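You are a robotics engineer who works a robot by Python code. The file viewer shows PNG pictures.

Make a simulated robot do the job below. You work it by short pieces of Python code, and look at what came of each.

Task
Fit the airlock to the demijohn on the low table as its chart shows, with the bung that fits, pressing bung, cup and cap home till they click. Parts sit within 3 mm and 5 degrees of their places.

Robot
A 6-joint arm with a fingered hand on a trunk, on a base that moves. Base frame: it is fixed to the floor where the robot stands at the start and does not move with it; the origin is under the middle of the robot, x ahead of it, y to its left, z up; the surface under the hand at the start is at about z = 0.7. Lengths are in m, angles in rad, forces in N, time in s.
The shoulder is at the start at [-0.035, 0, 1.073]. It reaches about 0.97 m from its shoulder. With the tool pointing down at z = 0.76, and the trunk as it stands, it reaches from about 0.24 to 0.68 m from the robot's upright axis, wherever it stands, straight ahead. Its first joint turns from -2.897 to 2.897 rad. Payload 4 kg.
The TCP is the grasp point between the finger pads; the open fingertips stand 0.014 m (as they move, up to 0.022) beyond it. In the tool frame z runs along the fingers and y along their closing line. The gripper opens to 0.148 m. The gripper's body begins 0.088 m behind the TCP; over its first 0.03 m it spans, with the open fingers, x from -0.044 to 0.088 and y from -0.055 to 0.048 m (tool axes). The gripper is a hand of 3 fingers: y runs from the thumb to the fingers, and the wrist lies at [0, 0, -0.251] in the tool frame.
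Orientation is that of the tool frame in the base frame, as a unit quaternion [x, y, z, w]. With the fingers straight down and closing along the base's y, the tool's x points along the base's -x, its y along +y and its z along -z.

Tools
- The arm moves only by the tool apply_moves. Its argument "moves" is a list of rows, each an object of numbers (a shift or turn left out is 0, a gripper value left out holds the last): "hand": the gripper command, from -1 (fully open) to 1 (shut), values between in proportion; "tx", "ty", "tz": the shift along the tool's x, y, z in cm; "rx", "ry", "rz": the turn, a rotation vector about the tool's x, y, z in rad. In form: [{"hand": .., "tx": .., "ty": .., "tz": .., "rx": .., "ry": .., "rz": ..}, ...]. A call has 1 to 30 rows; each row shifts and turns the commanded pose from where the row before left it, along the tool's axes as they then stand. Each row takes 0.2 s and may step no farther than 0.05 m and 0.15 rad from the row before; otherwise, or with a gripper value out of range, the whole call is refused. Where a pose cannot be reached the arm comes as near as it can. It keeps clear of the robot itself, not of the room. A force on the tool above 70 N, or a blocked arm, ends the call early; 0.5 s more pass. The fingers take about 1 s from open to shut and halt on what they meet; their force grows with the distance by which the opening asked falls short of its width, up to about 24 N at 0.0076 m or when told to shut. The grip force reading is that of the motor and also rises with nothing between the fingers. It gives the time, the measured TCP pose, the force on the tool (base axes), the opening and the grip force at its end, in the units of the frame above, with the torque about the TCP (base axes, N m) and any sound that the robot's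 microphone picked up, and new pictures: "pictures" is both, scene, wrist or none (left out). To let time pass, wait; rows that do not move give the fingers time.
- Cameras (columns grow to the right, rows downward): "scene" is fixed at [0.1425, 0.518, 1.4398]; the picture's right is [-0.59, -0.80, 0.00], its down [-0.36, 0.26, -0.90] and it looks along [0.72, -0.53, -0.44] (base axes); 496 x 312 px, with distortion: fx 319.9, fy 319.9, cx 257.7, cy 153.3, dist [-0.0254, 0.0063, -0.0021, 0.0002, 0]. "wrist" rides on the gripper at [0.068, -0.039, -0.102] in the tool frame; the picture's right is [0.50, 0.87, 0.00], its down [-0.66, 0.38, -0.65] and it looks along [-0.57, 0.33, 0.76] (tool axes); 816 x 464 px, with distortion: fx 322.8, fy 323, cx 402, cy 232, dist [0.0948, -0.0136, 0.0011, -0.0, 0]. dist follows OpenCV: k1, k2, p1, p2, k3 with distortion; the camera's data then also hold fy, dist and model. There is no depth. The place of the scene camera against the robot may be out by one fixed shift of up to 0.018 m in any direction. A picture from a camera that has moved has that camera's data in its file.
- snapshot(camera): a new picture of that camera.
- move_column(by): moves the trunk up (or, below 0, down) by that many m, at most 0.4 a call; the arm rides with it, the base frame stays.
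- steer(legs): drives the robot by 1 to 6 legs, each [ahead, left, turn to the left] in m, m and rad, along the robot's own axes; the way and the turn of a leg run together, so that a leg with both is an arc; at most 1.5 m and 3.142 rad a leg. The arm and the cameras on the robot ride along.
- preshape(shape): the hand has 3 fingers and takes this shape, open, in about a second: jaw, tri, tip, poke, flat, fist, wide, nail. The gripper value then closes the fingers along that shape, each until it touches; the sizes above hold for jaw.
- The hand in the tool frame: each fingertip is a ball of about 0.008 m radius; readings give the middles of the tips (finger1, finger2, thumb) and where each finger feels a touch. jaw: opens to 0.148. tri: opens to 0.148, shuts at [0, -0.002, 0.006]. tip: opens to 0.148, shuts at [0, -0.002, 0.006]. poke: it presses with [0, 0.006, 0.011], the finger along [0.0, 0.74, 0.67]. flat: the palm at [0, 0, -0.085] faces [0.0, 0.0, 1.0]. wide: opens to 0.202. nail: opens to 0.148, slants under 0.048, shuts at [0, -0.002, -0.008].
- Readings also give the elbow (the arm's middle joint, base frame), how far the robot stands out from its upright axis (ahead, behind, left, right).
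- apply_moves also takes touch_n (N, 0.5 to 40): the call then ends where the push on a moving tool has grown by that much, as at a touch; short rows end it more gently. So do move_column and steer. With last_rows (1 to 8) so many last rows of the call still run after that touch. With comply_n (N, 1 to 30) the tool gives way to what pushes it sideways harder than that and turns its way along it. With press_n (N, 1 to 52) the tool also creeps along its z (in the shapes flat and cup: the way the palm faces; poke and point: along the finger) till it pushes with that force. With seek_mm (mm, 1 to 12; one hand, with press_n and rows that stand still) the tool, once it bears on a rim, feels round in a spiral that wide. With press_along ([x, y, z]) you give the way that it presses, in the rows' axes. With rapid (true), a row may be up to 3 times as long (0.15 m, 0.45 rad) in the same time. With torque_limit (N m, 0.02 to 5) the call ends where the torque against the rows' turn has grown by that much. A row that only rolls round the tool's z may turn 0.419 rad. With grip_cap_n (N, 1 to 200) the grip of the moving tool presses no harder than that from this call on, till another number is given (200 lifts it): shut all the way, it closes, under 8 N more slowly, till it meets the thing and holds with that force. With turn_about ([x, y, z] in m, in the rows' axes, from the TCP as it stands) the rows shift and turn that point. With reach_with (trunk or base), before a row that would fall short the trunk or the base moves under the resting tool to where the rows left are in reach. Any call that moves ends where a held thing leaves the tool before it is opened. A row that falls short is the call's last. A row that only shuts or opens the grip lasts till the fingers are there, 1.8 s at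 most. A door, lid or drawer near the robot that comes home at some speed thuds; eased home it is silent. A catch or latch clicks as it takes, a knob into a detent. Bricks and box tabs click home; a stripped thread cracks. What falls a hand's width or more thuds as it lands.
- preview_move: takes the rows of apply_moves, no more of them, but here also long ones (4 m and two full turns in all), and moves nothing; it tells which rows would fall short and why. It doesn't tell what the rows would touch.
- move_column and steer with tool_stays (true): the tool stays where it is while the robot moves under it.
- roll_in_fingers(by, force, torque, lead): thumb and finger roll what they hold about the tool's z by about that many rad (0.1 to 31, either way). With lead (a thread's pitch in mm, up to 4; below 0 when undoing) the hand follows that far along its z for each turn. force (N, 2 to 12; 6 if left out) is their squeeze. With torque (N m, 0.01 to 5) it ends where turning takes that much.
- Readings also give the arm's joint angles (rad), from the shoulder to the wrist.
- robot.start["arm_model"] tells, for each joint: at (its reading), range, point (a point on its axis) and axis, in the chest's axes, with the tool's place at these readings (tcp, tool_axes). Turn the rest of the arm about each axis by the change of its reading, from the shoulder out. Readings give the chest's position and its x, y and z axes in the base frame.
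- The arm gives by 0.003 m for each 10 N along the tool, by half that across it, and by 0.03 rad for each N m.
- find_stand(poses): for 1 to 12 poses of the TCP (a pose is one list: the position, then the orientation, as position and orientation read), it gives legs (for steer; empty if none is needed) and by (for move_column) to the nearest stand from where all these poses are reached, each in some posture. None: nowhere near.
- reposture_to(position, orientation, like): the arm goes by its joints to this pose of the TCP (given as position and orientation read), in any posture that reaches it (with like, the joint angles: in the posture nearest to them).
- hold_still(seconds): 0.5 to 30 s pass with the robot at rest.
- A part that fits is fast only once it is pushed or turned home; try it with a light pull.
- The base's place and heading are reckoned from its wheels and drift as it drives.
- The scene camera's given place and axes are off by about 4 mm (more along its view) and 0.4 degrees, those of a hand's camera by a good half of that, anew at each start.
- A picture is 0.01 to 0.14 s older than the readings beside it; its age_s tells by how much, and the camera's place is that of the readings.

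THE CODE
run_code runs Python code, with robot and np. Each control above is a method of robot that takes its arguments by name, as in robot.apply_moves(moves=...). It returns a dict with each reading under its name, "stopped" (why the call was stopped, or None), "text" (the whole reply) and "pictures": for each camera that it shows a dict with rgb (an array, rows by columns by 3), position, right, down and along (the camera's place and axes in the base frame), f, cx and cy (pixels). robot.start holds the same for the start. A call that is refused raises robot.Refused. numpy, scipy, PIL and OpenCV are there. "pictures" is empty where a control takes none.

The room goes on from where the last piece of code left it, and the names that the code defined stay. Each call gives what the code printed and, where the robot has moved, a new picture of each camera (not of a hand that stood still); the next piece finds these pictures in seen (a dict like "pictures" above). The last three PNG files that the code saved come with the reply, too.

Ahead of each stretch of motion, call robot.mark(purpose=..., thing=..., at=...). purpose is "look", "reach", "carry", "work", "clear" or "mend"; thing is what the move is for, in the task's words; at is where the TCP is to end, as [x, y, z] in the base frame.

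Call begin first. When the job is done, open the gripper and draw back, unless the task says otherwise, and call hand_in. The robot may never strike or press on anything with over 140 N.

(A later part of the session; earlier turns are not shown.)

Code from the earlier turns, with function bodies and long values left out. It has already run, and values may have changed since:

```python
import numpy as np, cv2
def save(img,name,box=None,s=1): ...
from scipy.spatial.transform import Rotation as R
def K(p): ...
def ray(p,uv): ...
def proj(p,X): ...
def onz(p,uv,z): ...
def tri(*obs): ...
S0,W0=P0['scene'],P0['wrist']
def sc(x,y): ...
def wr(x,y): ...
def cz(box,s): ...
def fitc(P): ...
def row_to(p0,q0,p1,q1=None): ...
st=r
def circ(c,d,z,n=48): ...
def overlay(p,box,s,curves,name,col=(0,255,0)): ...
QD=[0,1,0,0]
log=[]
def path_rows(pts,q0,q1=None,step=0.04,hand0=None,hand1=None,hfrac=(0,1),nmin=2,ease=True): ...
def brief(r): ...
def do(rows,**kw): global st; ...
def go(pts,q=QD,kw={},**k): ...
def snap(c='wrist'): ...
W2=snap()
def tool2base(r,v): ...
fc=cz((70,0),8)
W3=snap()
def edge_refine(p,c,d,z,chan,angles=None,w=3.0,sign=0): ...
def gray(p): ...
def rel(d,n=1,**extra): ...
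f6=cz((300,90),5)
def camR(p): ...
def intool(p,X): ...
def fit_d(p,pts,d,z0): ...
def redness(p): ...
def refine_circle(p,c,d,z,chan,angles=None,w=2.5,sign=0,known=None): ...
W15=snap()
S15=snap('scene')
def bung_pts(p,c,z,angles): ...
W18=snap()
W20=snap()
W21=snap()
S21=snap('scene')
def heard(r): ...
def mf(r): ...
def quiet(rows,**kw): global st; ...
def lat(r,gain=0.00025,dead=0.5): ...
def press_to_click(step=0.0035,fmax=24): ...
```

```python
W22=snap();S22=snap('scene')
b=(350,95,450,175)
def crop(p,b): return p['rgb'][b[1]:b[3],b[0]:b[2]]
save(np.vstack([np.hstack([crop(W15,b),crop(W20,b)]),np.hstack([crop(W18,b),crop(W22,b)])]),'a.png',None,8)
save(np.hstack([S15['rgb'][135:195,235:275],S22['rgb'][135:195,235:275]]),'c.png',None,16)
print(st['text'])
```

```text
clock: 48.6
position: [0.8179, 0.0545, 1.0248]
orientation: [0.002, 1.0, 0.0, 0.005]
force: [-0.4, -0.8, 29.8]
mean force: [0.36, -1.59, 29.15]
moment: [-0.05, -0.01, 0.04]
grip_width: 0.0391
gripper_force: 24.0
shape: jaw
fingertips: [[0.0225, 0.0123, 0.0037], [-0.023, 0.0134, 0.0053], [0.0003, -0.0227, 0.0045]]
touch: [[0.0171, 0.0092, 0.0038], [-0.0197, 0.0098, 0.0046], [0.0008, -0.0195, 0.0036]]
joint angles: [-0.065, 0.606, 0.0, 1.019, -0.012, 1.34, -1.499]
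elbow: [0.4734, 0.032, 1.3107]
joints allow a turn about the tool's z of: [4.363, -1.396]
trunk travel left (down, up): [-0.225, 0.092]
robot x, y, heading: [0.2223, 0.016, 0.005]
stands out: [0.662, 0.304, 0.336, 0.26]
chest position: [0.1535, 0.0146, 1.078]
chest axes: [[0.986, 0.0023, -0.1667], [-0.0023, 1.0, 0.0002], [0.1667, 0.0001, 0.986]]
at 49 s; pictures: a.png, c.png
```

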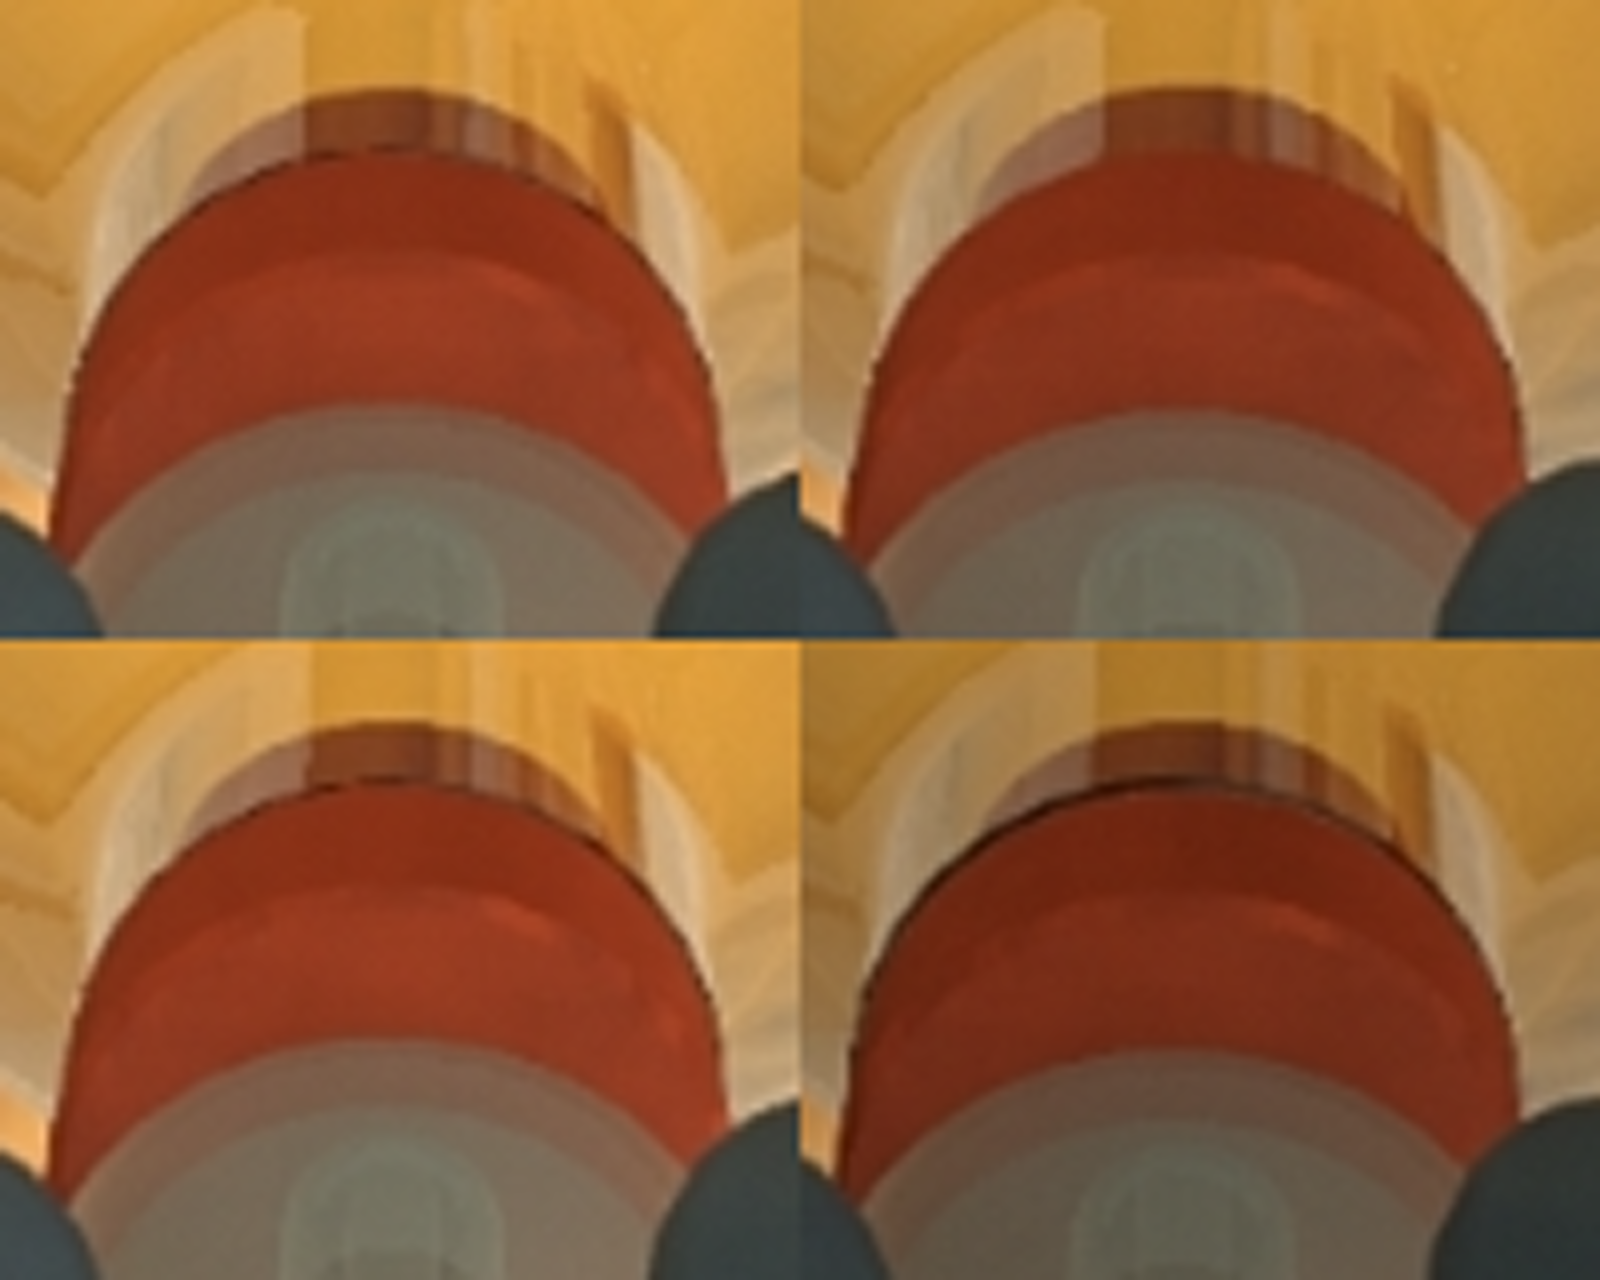

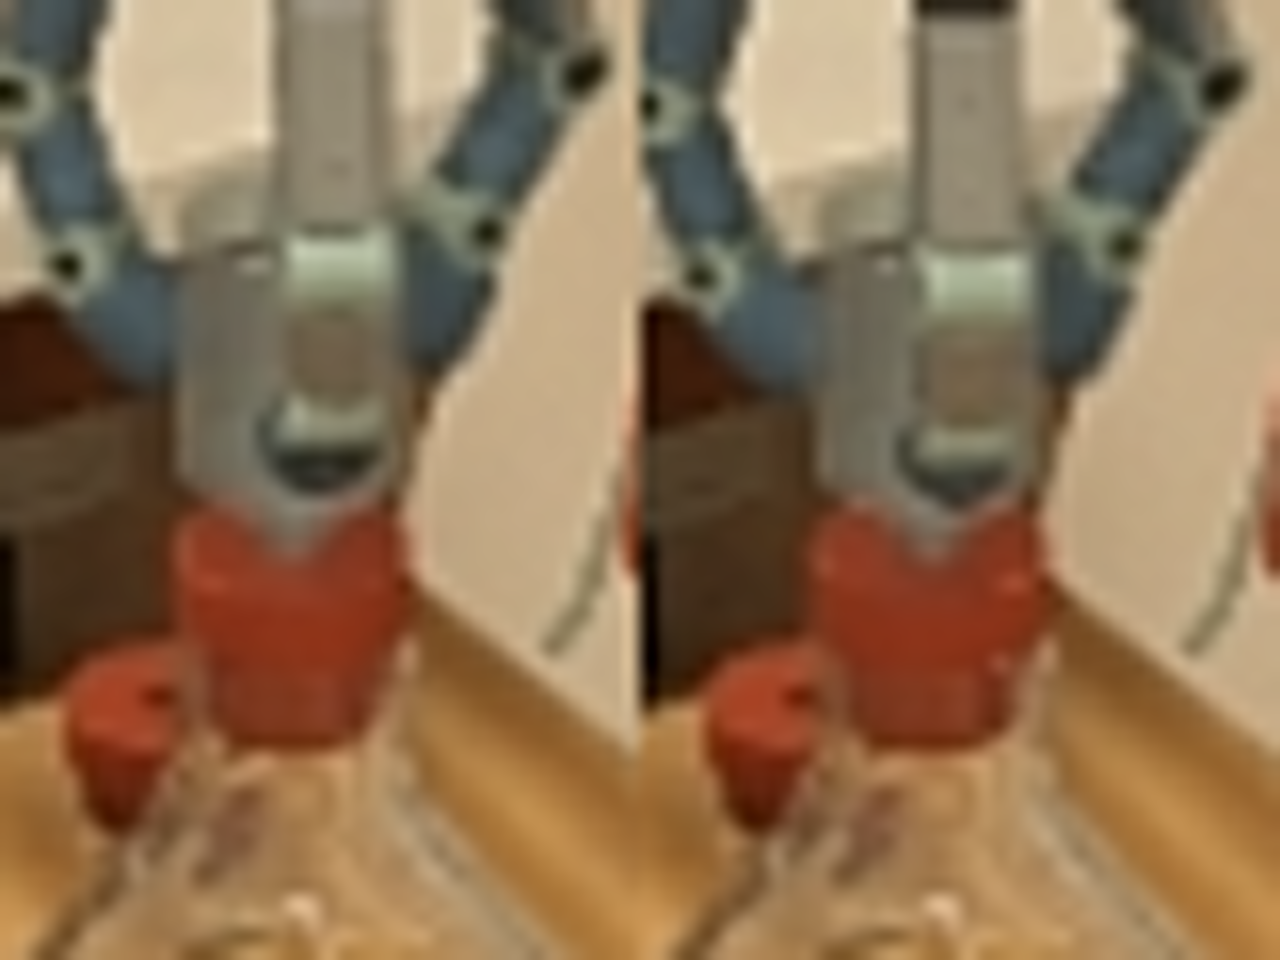

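```python
robot.mark(purpose="mend",thing="bung",at=[0.818,0.054,0.979])
r=quiet(rel([0,-0.0002,0.0155],2)+[dict(tz=0.0)])
r=quiet([dict(hand=0.12)])
dz=0.9795-st['position'][2]
r=quiet(rel([0,0,dz],4),touch_n=4)
W23=snap();S23=snap('scene')
save(W23['rgb'],'a.png',(280,110,520,464),3)
save(S23['rgb'],'b.png',(220,120,290,200),10)
```

```text
49.3 [0.8192, 0.0548, 1.0262] F [-1.3  0.2  2.5] M [0.06, 0.02, -0.01] 0.0388  
50.5 [0.8199, 0.0535, 1.0253] F [-0.56  0.43  0.97] M [0.01, 0.01, 0.04] 0.0651  
52.7 [0.8177, 0.0542, 0.9805] F [-0.3  0.1 -0.7] M [-0.01, -0.01, -0.01] 0.0656
at 53 s; pictures: scene, wrist, a.png, b.png
```

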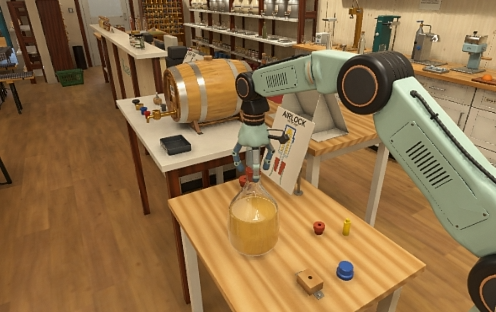

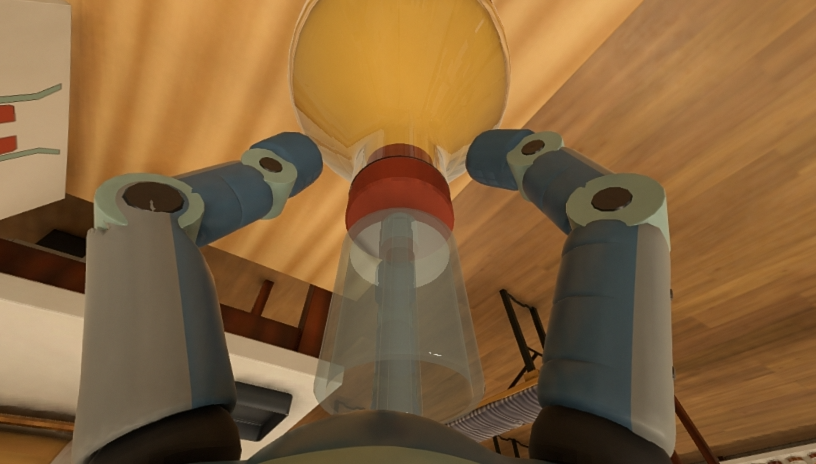

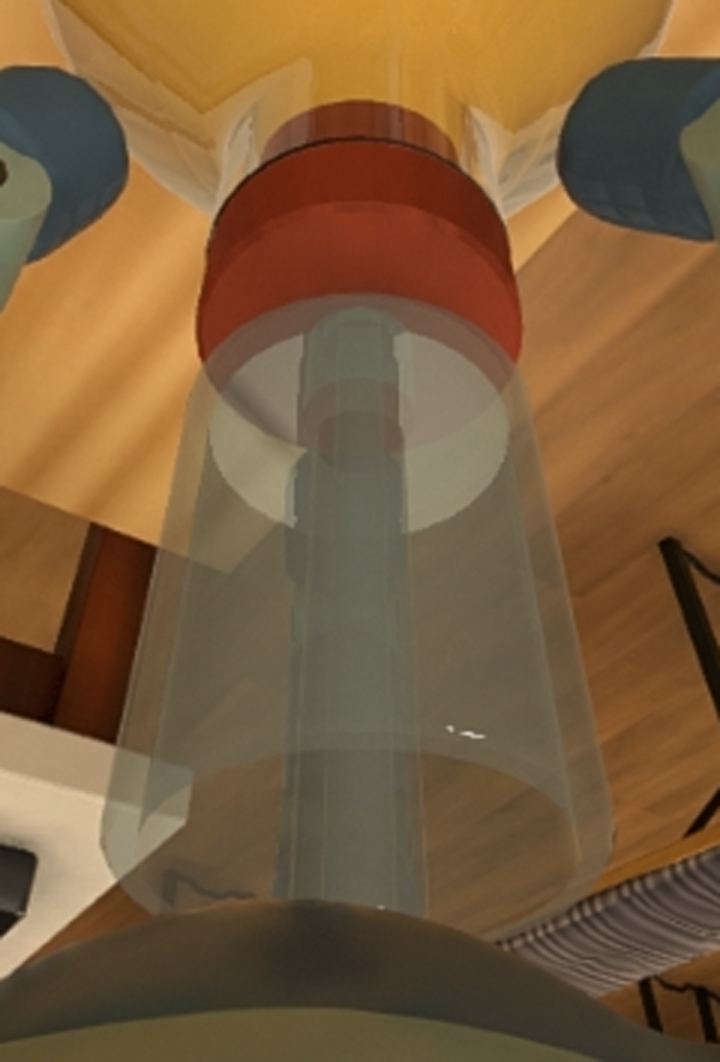

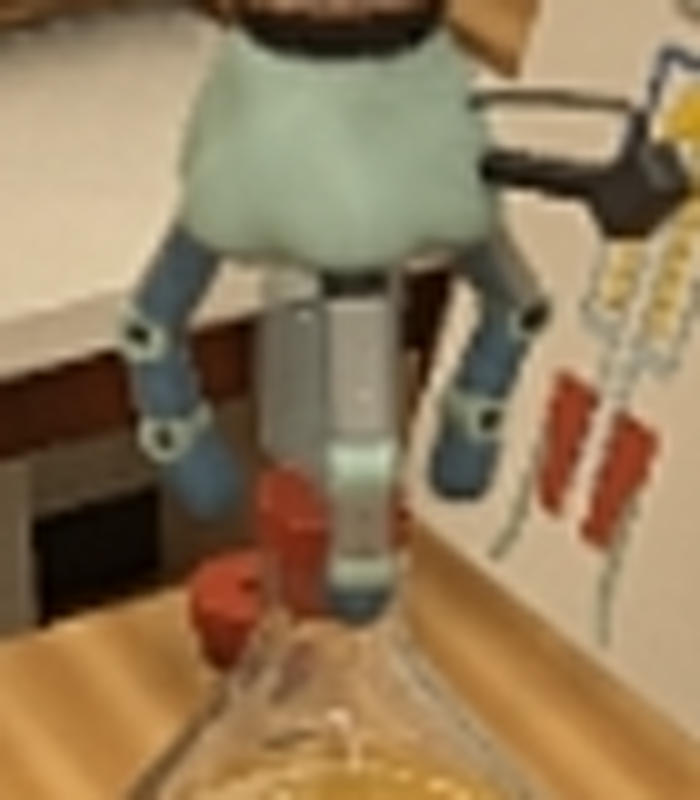

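```python
r=quiet(rel([-0.0005,0.0002,-0.001],1,hand=0.22)+[dict(hand=1.0)]+[dict(tz=0.0)]*2)
print(r.get('touch'))
d=lat(r)
r=quiet(rel([d[0],d[1],0],1)+[dict(tz=0.0)]*6,press_n=21)
W24=snap()
save(W24['rgb'],'a.png',(300,110,500,300),5)
```

```text
54.6 [0.8181, 0.0543, 0.9801] F [ 0.14 -0.21  0.34] M [-0.04, 0.0, -0.01] 0.0372  
[[0.019, 0.0112, 0.0058], [-0.0213, 0.0117, 0.0063], [-0.0001, -0.019, 0.0059]]
56.2 [0.8186, 0.053, 0.977] F [ 0.37 -0.55 16.24] M [0.05, -0.09, 0.03] 0.0386
at 56 s; pictures: scene, wrist, a.png
```

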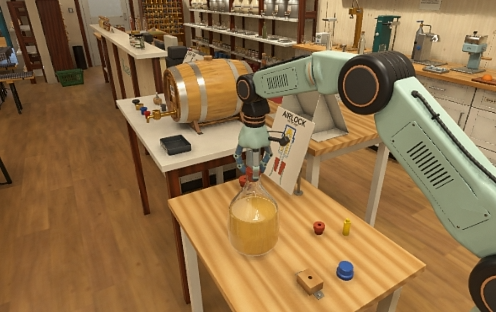

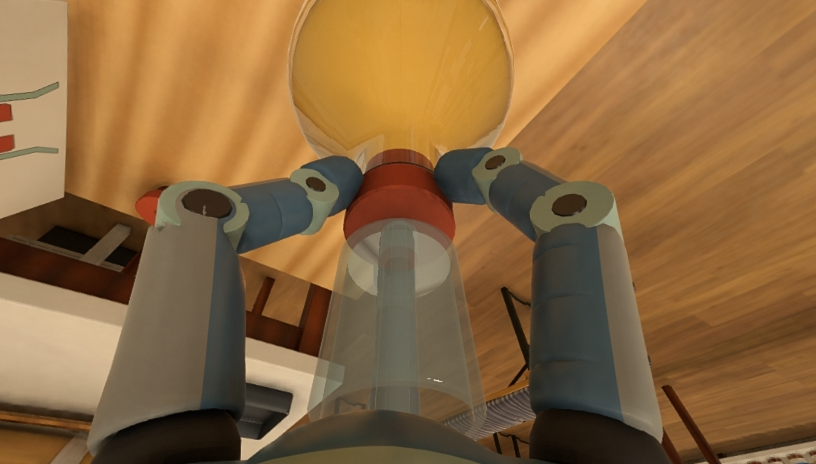

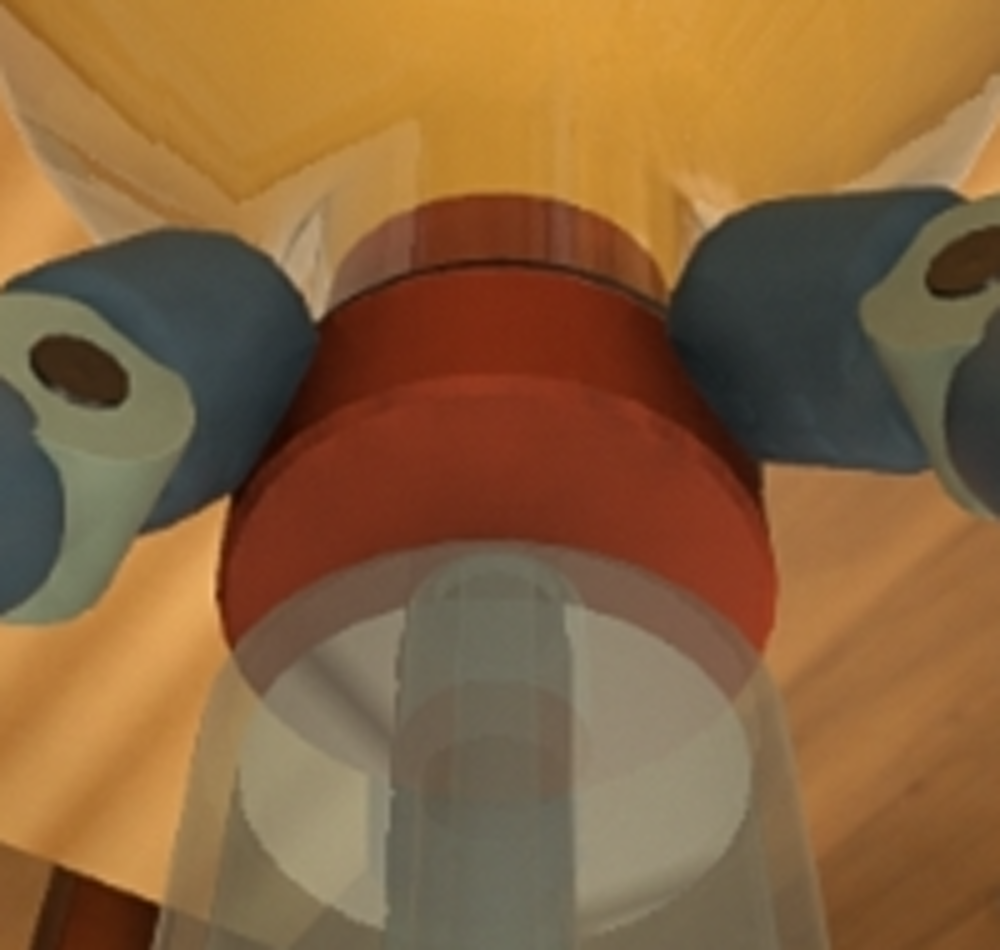

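```python
print(st['force'])
r=quiet(rel([0,0,max(0,st['force'][2])*0.00052],2)+[dict(tz=0.0)]*2)
r=quiet(rel([0,0,0.027],7),touch_n=4)
W25=snap();S25=snap('scene')
save(W25['rgb'],'a.png',(300,90,500,300),5)
save(S25['rgb'],'b.png',(220,120,290,200),10)
```

```text
[0.8, -0.9, 21.0]
57.3 [0.8191, 0.0528, 0.9794] F [-0.07  0.64  1.61] M [0.0, -0.05, 0.01] 0.0382  
59.2 [0.8199, 0.0546, 1.0074] F [-0.4 -0.5 -0.3] M [-0.01, -0.01, -0.02] 0.0377
at 59 s; pictures: scene, wrist, a.png, b.png
```

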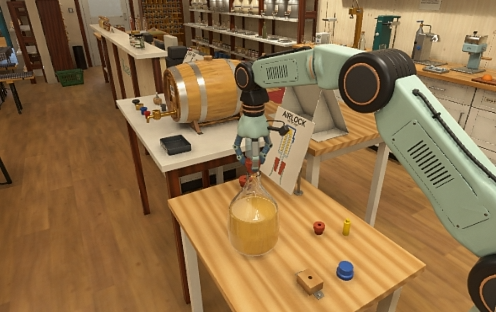

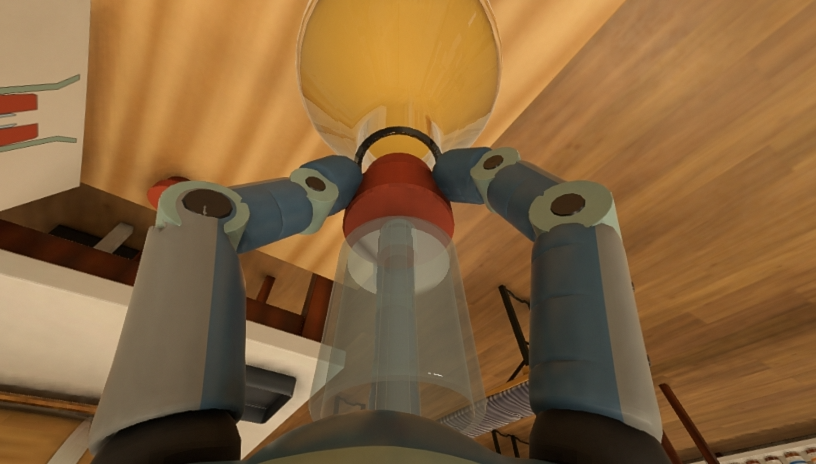

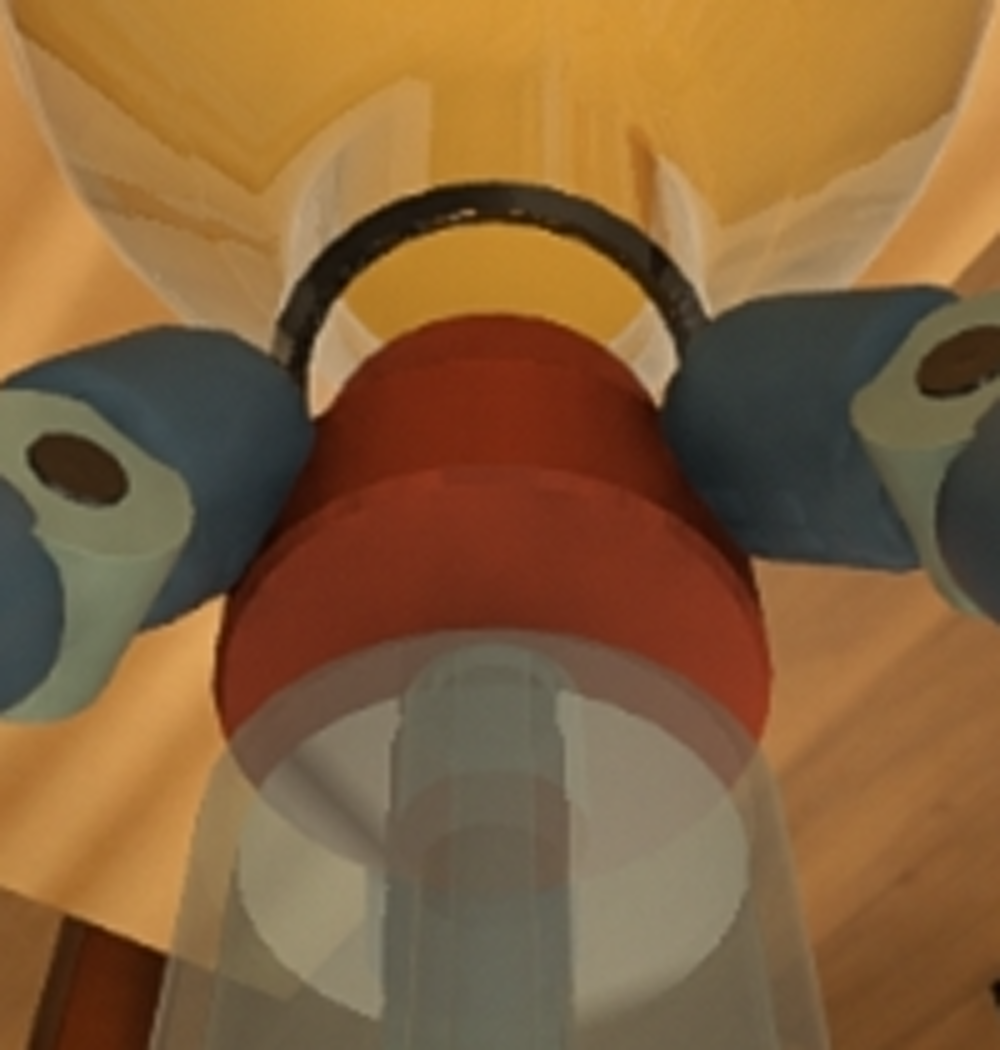

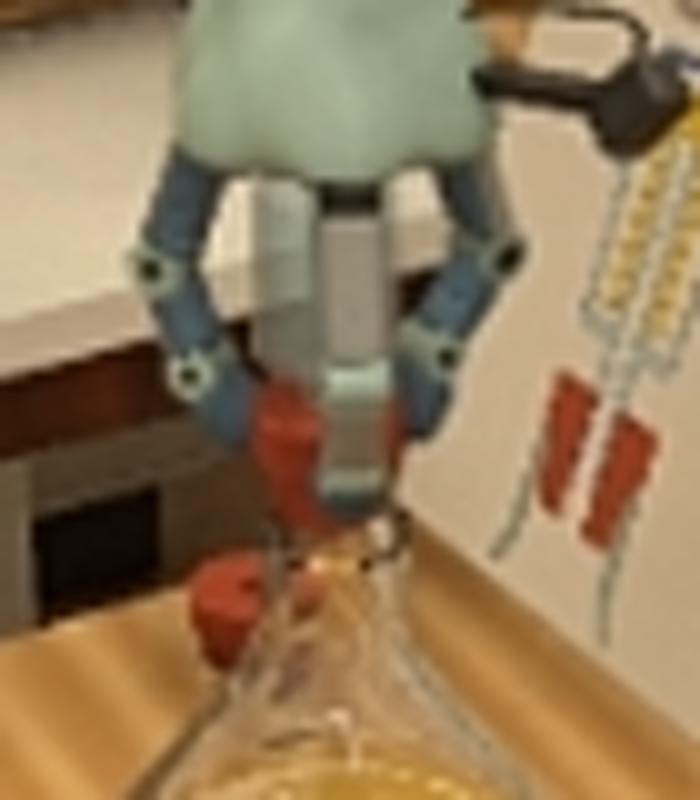

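```python
o25=[(275,345),(285,305),(325,248),(385,203),(445,184),(495,180),(560,189),(620,216),(672,262),(705,315)]
i25=[(307,375),(316,332),(350,285),(395,246),(450,226),(495,222),(555,231),(605,256),(650,298),(675,345)]
t25=[(216,680),(250,575),(345,497),(493,465),(640,497),(735,575),(771,680),(760,740),(226,740)]
Xt=fit_d(W25,[f6(*q) for q in t25],.044,1.01);print('bung',Xt,intool(W25,Xt))
Xn=fit_d(W25,[f6(*q) for q in o25],.0443,.966);print('neck',Xn,intool(W25,Xn))
for z in (0.964,0.966,0.968): print(z,fitc([onz(W25,f6(*q),z) for q in o25])[:2],fitc([onz(W25,f6(*q),z) for q in i25])[:2])
print('tip',fitc([onz(W25,f6(*q),Xt[2]-.034) for q in [(355,368),(392,338),(440,318),(492,313),(545,320),(595,340),(630,372)]])[:2])
```

```text
bung [0.825  0.0558 1.0113] [-0.0051  0.0013 -0.0039]
neck [0.8239 0.0548 0.966 ] [-0.004   0.0002  0.0414]
0.964 (array([0.8248, 0.0553]), np.float64(0.044909235699967985)) (array([0.8253, 0.0557]), np.float64(0.03802033013245877))
0.966 (array([0.8238, 0.0548]), np.float64(0.044291502058969215)) (array([0.8243, 0.0551]), np.float64(0.0374973544773664))
0.968 (array([0.8228, 0.0542]), np.float64(0.043673768417920956)) (array([0.8233, 0.0546]), np.float64(0.03697437882215531))
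tip (array([0.8254, 0.0556]), np.float64(0.0333558372195786))
at 59 s; pictures: none, as the robot has not moved
```

```python
r=quiet(rel([-0.0010,-0.0007,-0.008],1)+rel([0,0,-0.0205],4)+[dict(tz=0.0)]*3)
if abs(mf(r)[2])<10 and not heard(r):
    d=lat(r)
    r=quiet(rel([d[0],d[1],0],1)+[dict(tz=0.0)]*7,press_n=21)
W26=snap()
save(W26['rgb'],'a.png',(300,110,500,300),5)
```

```text
60.8 [0.8184, 0.0534, 0.9802] F [0.22 0.68 4.91] M [0.07, -0.14, 0.01] 0.0377  
62.6 [0.819, 0.0536, 0.9763] F [-0.84  0.29 18.03] M [0.12, -0.15, -0.02] 0.0381 heard: snap
at 63 s; pictures: scene, wrist, a.png
```

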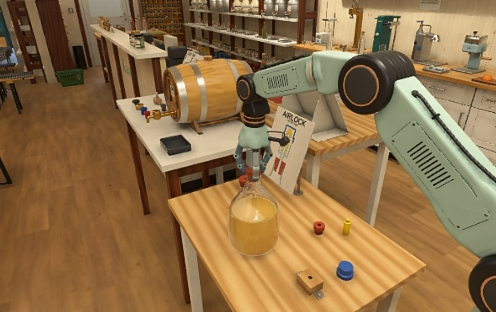

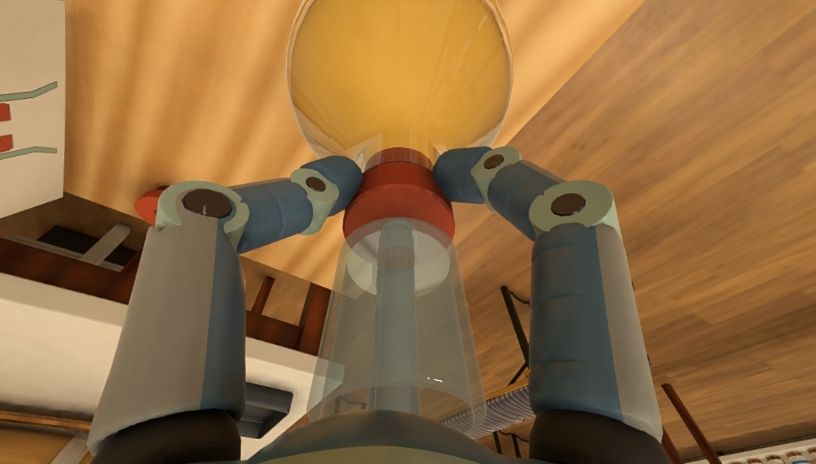

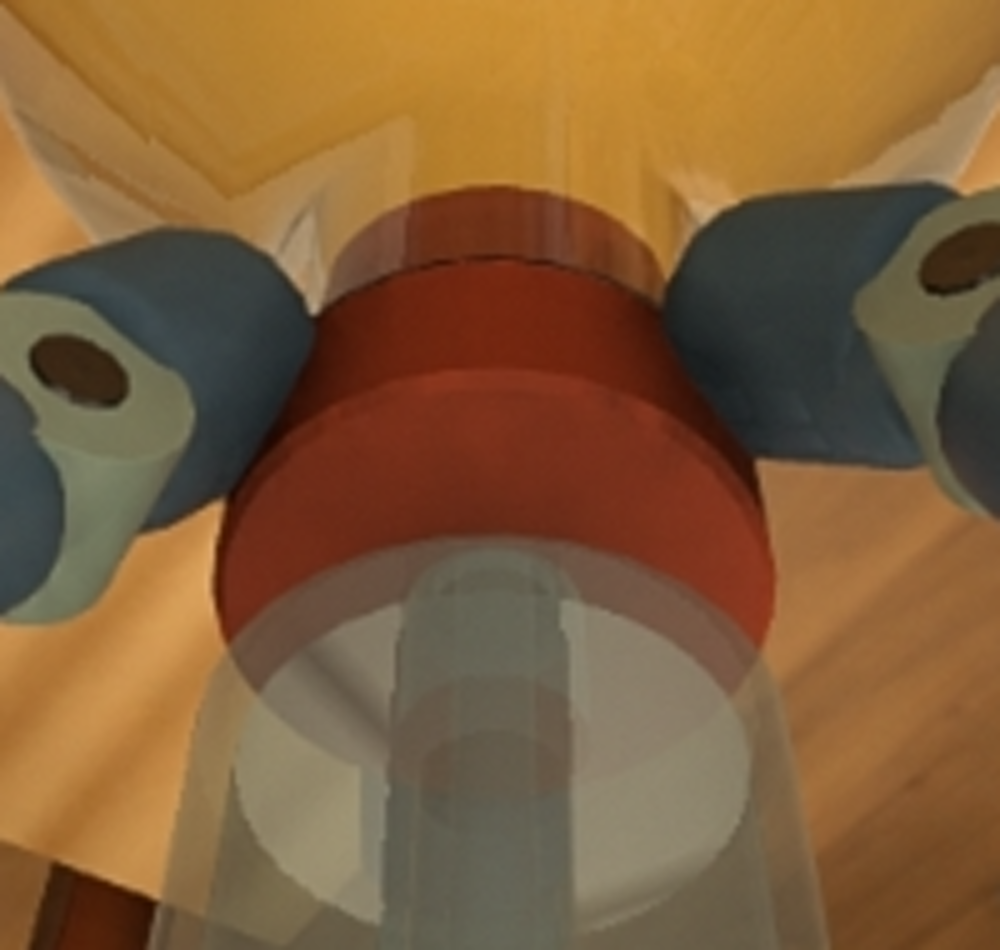

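```python
print(st['force'],st['moment'])
robot.mark(purpose="clear",thing="bung",at=[0.818,0.054,1.11])
r=quiet(rel([0,0,max(0,st['force'][2])*0.00052],2)+[dict(tz=0.0)]*2)
r=quiet([dict(hand=0.08)])
W27=snap()
save(W27['rgb'],'a.png',(300,110,500,300),5)
```

```text
[-0.4, 0.2, 20.1] [0.12, -0.15, -0.02]
63.5 [0.818, 0.0538, 0.9782] F [-1.47 -0.32  1.73] M [0.25, -0.35, -0.06] 0.0378  
64.7 [0.8188, 0.0534, 0.9777] F [-0.42 -0.23  0.83] M [0.03, -0.02, -0.01] 0.0678
at 65 s; pictures: scene, wrist, a.png
```

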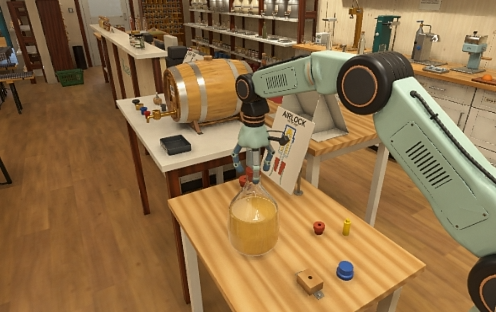

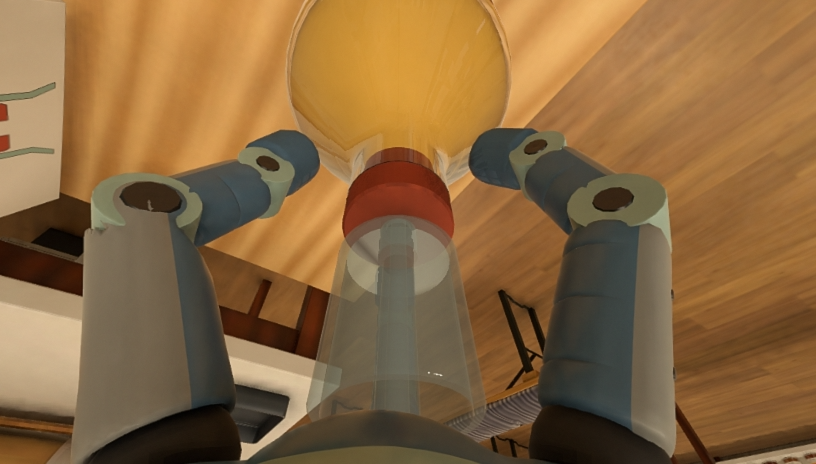

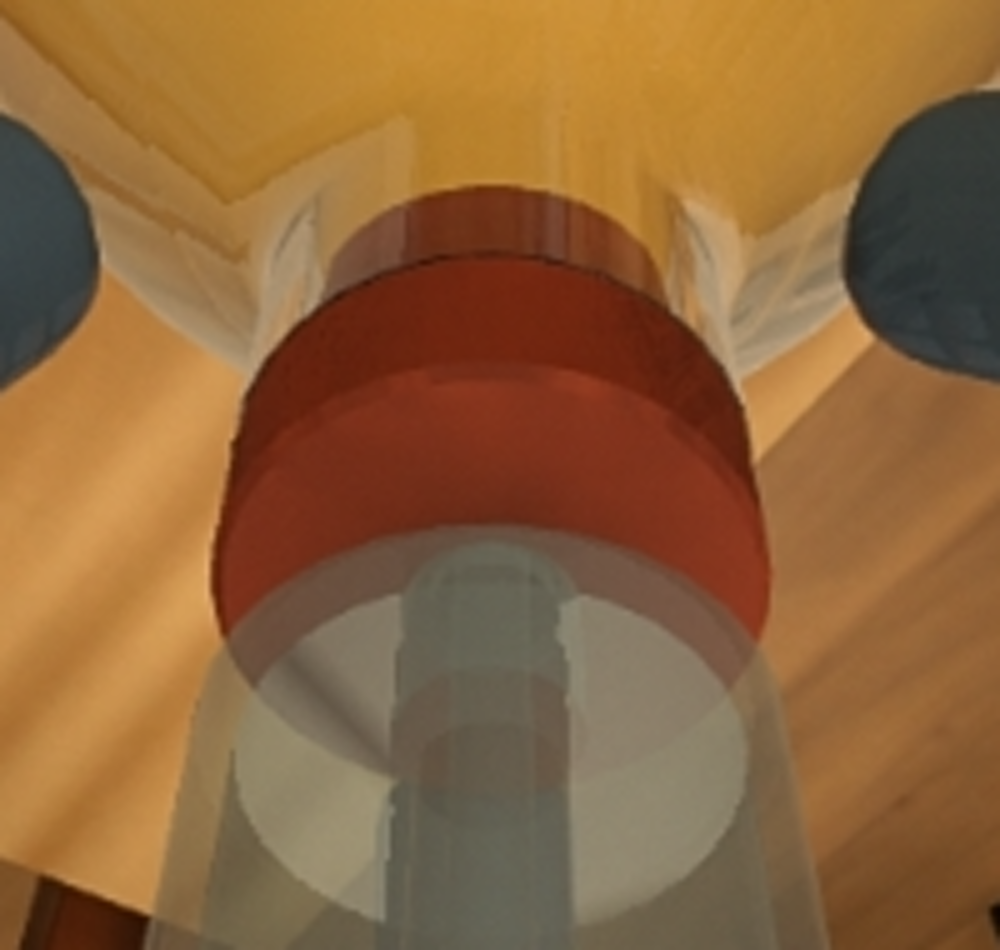

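```python
for z in (0.75,0.755,0.76,0.765,0.77): print(z,onz(W2,fc(232,225),z),onz(W0,wr(261,270),z))
print('bottom',fitc([onz(W2,fc(*q),0.70) for q in [(1005,0),(1035,60),(1055,130),(1050,190),(1020,240)]])[:2])
save(W3['rgb'],'a.png',(0,0,120,120),6)
fl=onz(W2,fc(232,225),0.762);print(fl)
p0=np.array(st['position'])
tgt=[fl[0]-0.0045,fl[1]-0.001,0.825]
rows=rel([0,0,0.015],1)+rel([0,0,0.07],2)
p1=p0+[0,0,0.085]
rows2=path_rows([p1,p1+[0,0,0.09],[0.72,-0.12,1.12],[tgt[0],tgt[1],1.0],tgt],st['orientation'],QD,step=0.044,hand0=0.08,hand1=0.25,hfrac=(0.4,0.9))
p=p1.copy();Rq=R.from_quat(st['orientation'])
for w in rows2:
    p=p+Rq.apply([w['tx'],w['ty'],w['tz']])/100; print(p,round(np.hypot(p[0]-.819,p[1]-.054),3))
print(robot.preview_move(moves=rows+rows2)['text'])
```

```text
0.75 [ 0.6818 -0.2397  0.75  ] [ 0.6792 -0.2409  0.75  ]
0.755 [ 0.6791 -0.2369  0.755 ] [ 0.6756 -0.238   0.755 ]
0.76 [ 0.6764 -0.2341  0.76  ] [ 0.6719 -0.235   0.76  ]
0.765 [ 0.6737 -0.2313  0.765 ] [ 0.6682 -0.232   0.765 ]
0.77 [ 0.671  -0.2285  0.77  ] [ 0.6646 -0.229   0.77  ]
bottom (array([ 0.6753, -0.2326]), np.float64(0.02285693590773514))
[ 0.6753 -0.233   0.762 ]
[0.8177 0.0514 1.0772] 0.003
[0.8078 0.0337 1.1002] 0.023
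[ 0.7882 -0.002   1.109 ] 0.064
[ 0.7684 -0.0386  1.1041] 0.106
[ 0.7498 -0.074   1.0912] 0.145
[ 0.7325 -0.1073  1.0724] 0.183
[ 0.7168 -0.1381  1.0485] 0.218
[ 0.703  -0.1657  1.02  ] 0.248
[ 0.6914 -0.1894  0.9874] 0.275
[ 0.6823 -0.2085  0.9512] 0.296
[ 0.6758 -0.2224  0.9121] 0.311
[ 0.6719 -0.2309  0.8712] 0.321
[ 0.6706 -0.2337  0.8398] 0.324
[ 0.6704 -0.234   0.8251] 0.324
every row is in reach
fingertips at the last pose, as now bent (base frame): [[0.635, -0.213, 0.818], [0.708, -0.213, 0.818], [0.671, -0.276, 0.818]]
at 65 s; pictures: scene, wrist, a.png
```

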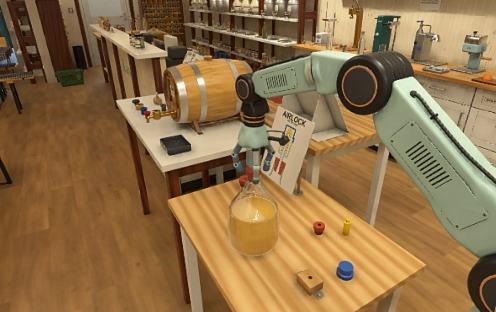

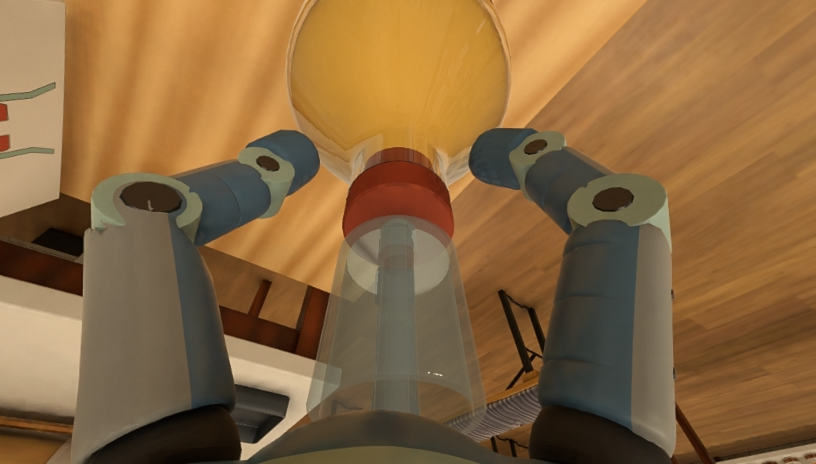

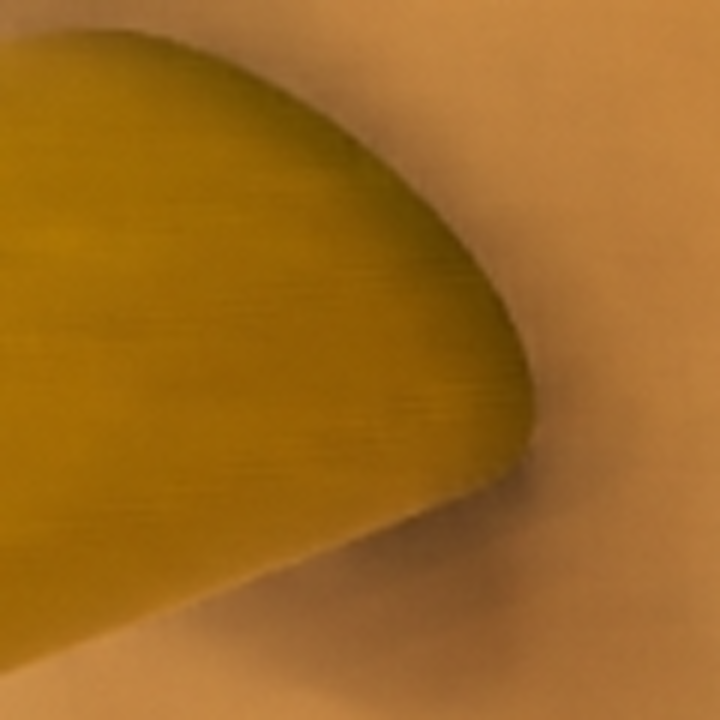

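```python
robot.mark(purpose="reach",thing="float",at=[0.671,-0.234,0.755])
rows=rel([0,0,0.012],1)+rel([0,0,0.028],1)+rel([0,0,0.038],1)
p1=p0+[0,0,0.078]
rows2=path_rows([p1,p1+[0,0,0.11],[0.72,-0.12,1.12],[tgt[0],tgt[1],1.0],tgt],st['orientation'],QD,step=0.04,hand0=0.08,hand1=0.25,hfrac=(0.4,0.9),ease=False)
last=rows2.pop()
rows2+= [{k:(v*a if k!='hand' else v) for k,v in last.items()} for a in (0.65,0.35)]
r=do(rows+rows2)
W28=snap();S28=snap('scene')
save(W28['rgb'],'a.png',(340,70,460,200),8)
save(S28['rgb'],'b.png',(220,120,290,200),10)
```

```text
clock: 68.7
position: [0.6676, -0.2343, 0.8226]
orientation: [0.0, 1.0, 0.0, -0.001]
force: [-0.3, 0.0, 0.3]
moment: [-0.02, -0.01, 0.01]
grip_width: 0.0549
gripper_force: 0.0
fingertips: [[0.031, 0.0181, 0.006], [-0.0311, 0.0178, 0.006], [0.0006, -0.0353, 0.0056]]
joint angles: [0.485, 0.632, 0.0, 1.649, 0.119, 0.716, -2.142]
joints allow a turn about the tool's z of: [5.061, -0.873]
trunk travel left (down, up): [-0.225, 0.092]
chest position: [0.155, 0.0159, 1.0783]
at 69 s; pictures: scene, wrist, a.png, b.png
```

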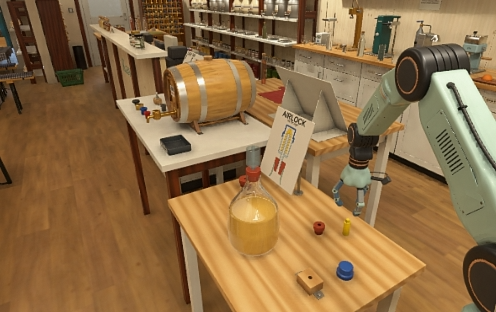

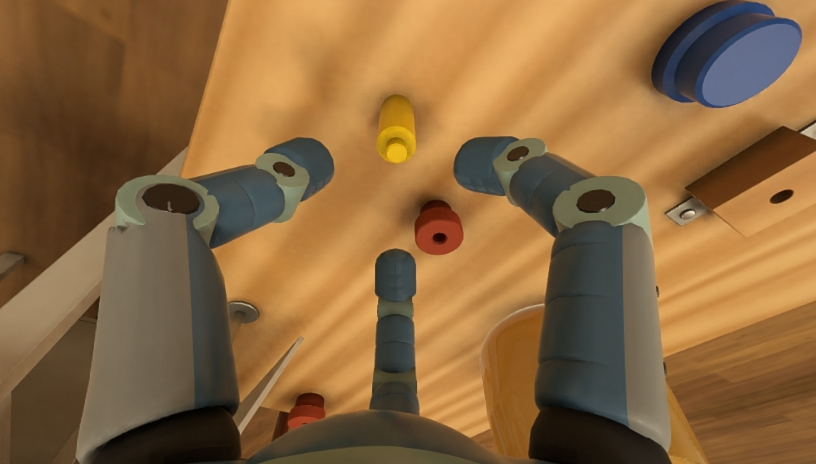

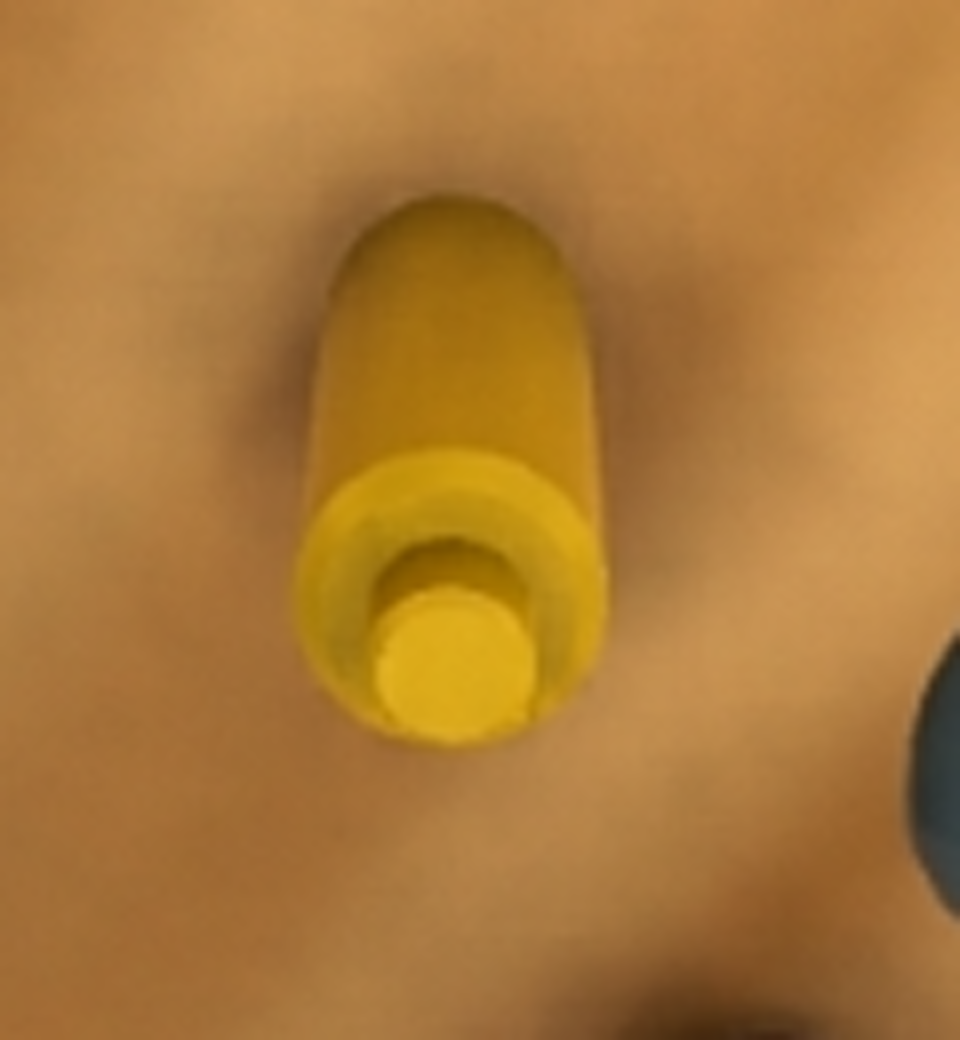

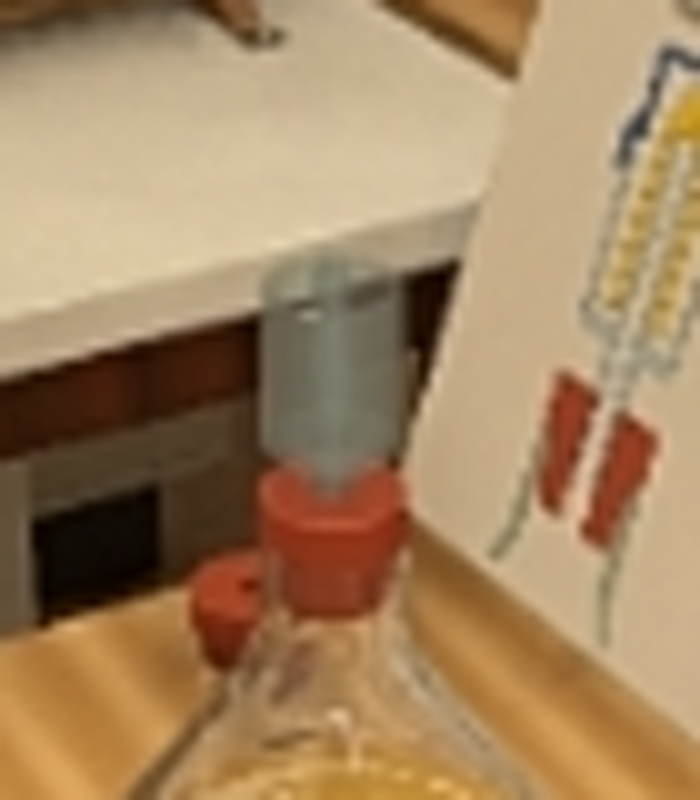

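```python
f28=cz((340,70),8)
kt,e=tri((W2,fc(232,225)),(W28,f28(455,668)));print('knob top',kt,e)
bt=[(295,600),(315,525),(375,468),(453,448),(530,468),(590,525),(610,600),(588,680),(535,728),(453,748),(372,725),(318,678)]
bt2=[(100,30),(440,0),(540,110),(610,220),(635,320),(620,395),(560,428),(480,433),(400,410)]
for z in (0.748,0.751,0.754,0.757): print(z,fitc([onz(W28,f28(*q),z) for q in bt])[:2],fitc([onz(W2,fc(*q),z) for q in bt2[1:]])[:2])
print('knob',fitc([onz(W28,f28(*q),kt[2]) for q in [(372,665),(395,610),(455,586),(515,610),(538,665),(515,722),(455,745),(395,722)]])[:2])
for z in (0.697,0.70,0.703): print('bottom',z,fitc([onz(W28,f28(*q),z) for q in [(328,295),(350,245),(395,208),(452,195),(510,208),(557,248),(582,300)]])[:2])
save(W28['rgb'],'a.png',(640,0,816,120),6)
```

```text
knob top [ 0.6752 -0.2335  0.7609] [0.0006, 0.0006]
0.748 (array([ 0.6761, -0.2331]), np.float64(0.023178076484979982)) (array([ 0.6769, -0.2345]), np.float64(0.023463587392697636))
0.751 (array([ 0.6749, -0.2338]), np.float64(0.02278633434723769)) (array([ 0.6754, -0.2329]), np.float64(0.02306522427904589))
0.754 (array([ 0.6736, -0.2345]), np.float64(0.022394592209409626)) (array([ 0.6739, -0.2314]), np.float64(0.02266686116550717))
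0.757 (array([ 0.6723, -0.2352]), np.float64(0.022002850071684853)) (array([ 0.6723, -0.2298]), np.float64(0.022268498051832036))
knob (array([ 0.6746, -0.2337]), np.float64(0.011725549427821108))
bottom 0.697 (array([ 0.6759, -0.2338]), np.float64(0.022831749070420855))
bottom 0.7 (array([ 0.6749, -0.2343]), np.float64(0.022531988688819754))
bottom 0.703 (array([ 0.6739, -0.2349]), np.float64(0.022232228307100955))
at 69 s; pictures: a.png
```

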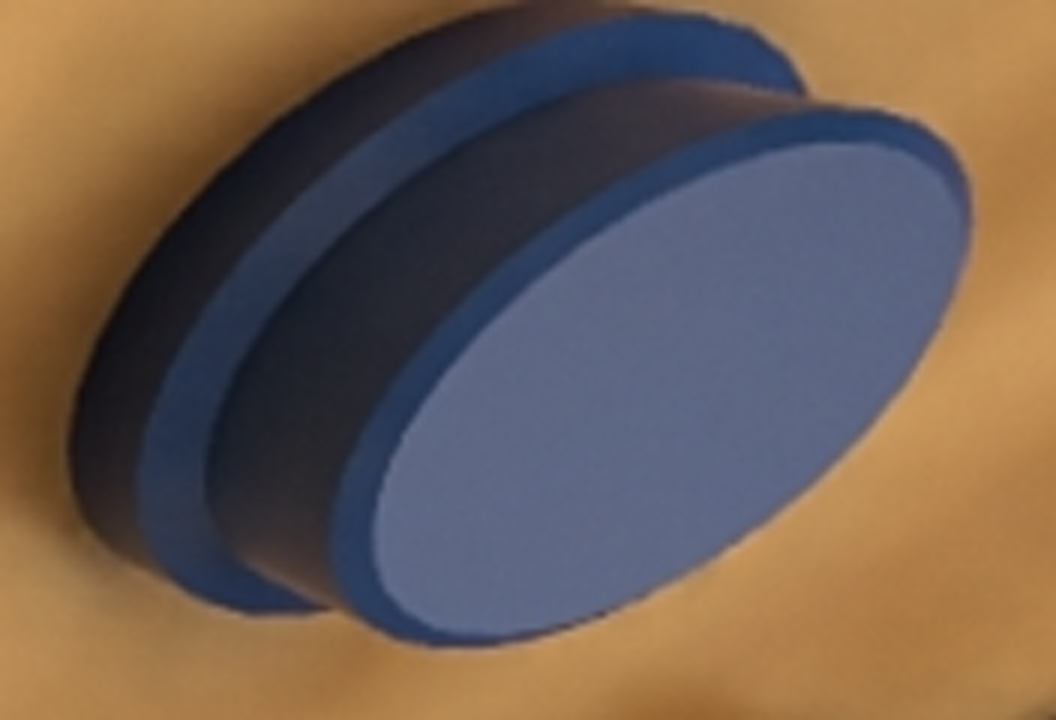

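```python
GC=np.array([-0.0043,0.001])   # grip centre as the wrist camera sees it (tool x,y)
def shift_to_centre(p,X):
    t=intool(p,X); return R.from_quat(st['orientation']).apply([t[0]-GC[0],t[1]-GC[1],0])
d=shift_to_centre(W28,[0.6752,-0.2338,0.751]);print(d)
p0=np.array(st['position']);pt=p0+d;pt[2]=0.7505
r=go([[pt[0],pt[1],0.79],pt],q=None,step=0.03,hand0=0.25,hand1=0.4)
W29=snap()
save(W29['rgb'],'a.png',(330,110,470,280),7)
```

```text
[ 0.0028 -0.0009 -0.    ]
clock: 70.2
position: [0.6721, -0.2347, 0.7525]
orientation: [0.0, 1.0, 0.0, -0.001]
force: [-0.1, -0.5, 0.3]
moment: [0.01, 0.01, 0.03]
grip_width: 0.0426
gripper_force: 0.0
fingertips: [[0.0246, 0.014, 0.0052], [-0.0244, 0.0142, 0.0047], [-0.0004, -0.0285, 0.006]]
joint angles: [0.473, 0.778, 0.0, 1.613, 0.134, 0.607, -2.15]
joints allow a turn about the tool's z of: [5.061, -0.873]
trunk travel left (down, up): [-0.225, 0.092]
chest position: [0.1549, 0.0159, 1.0783]
at 70 s; pictures: scene, wrist, a.png
```

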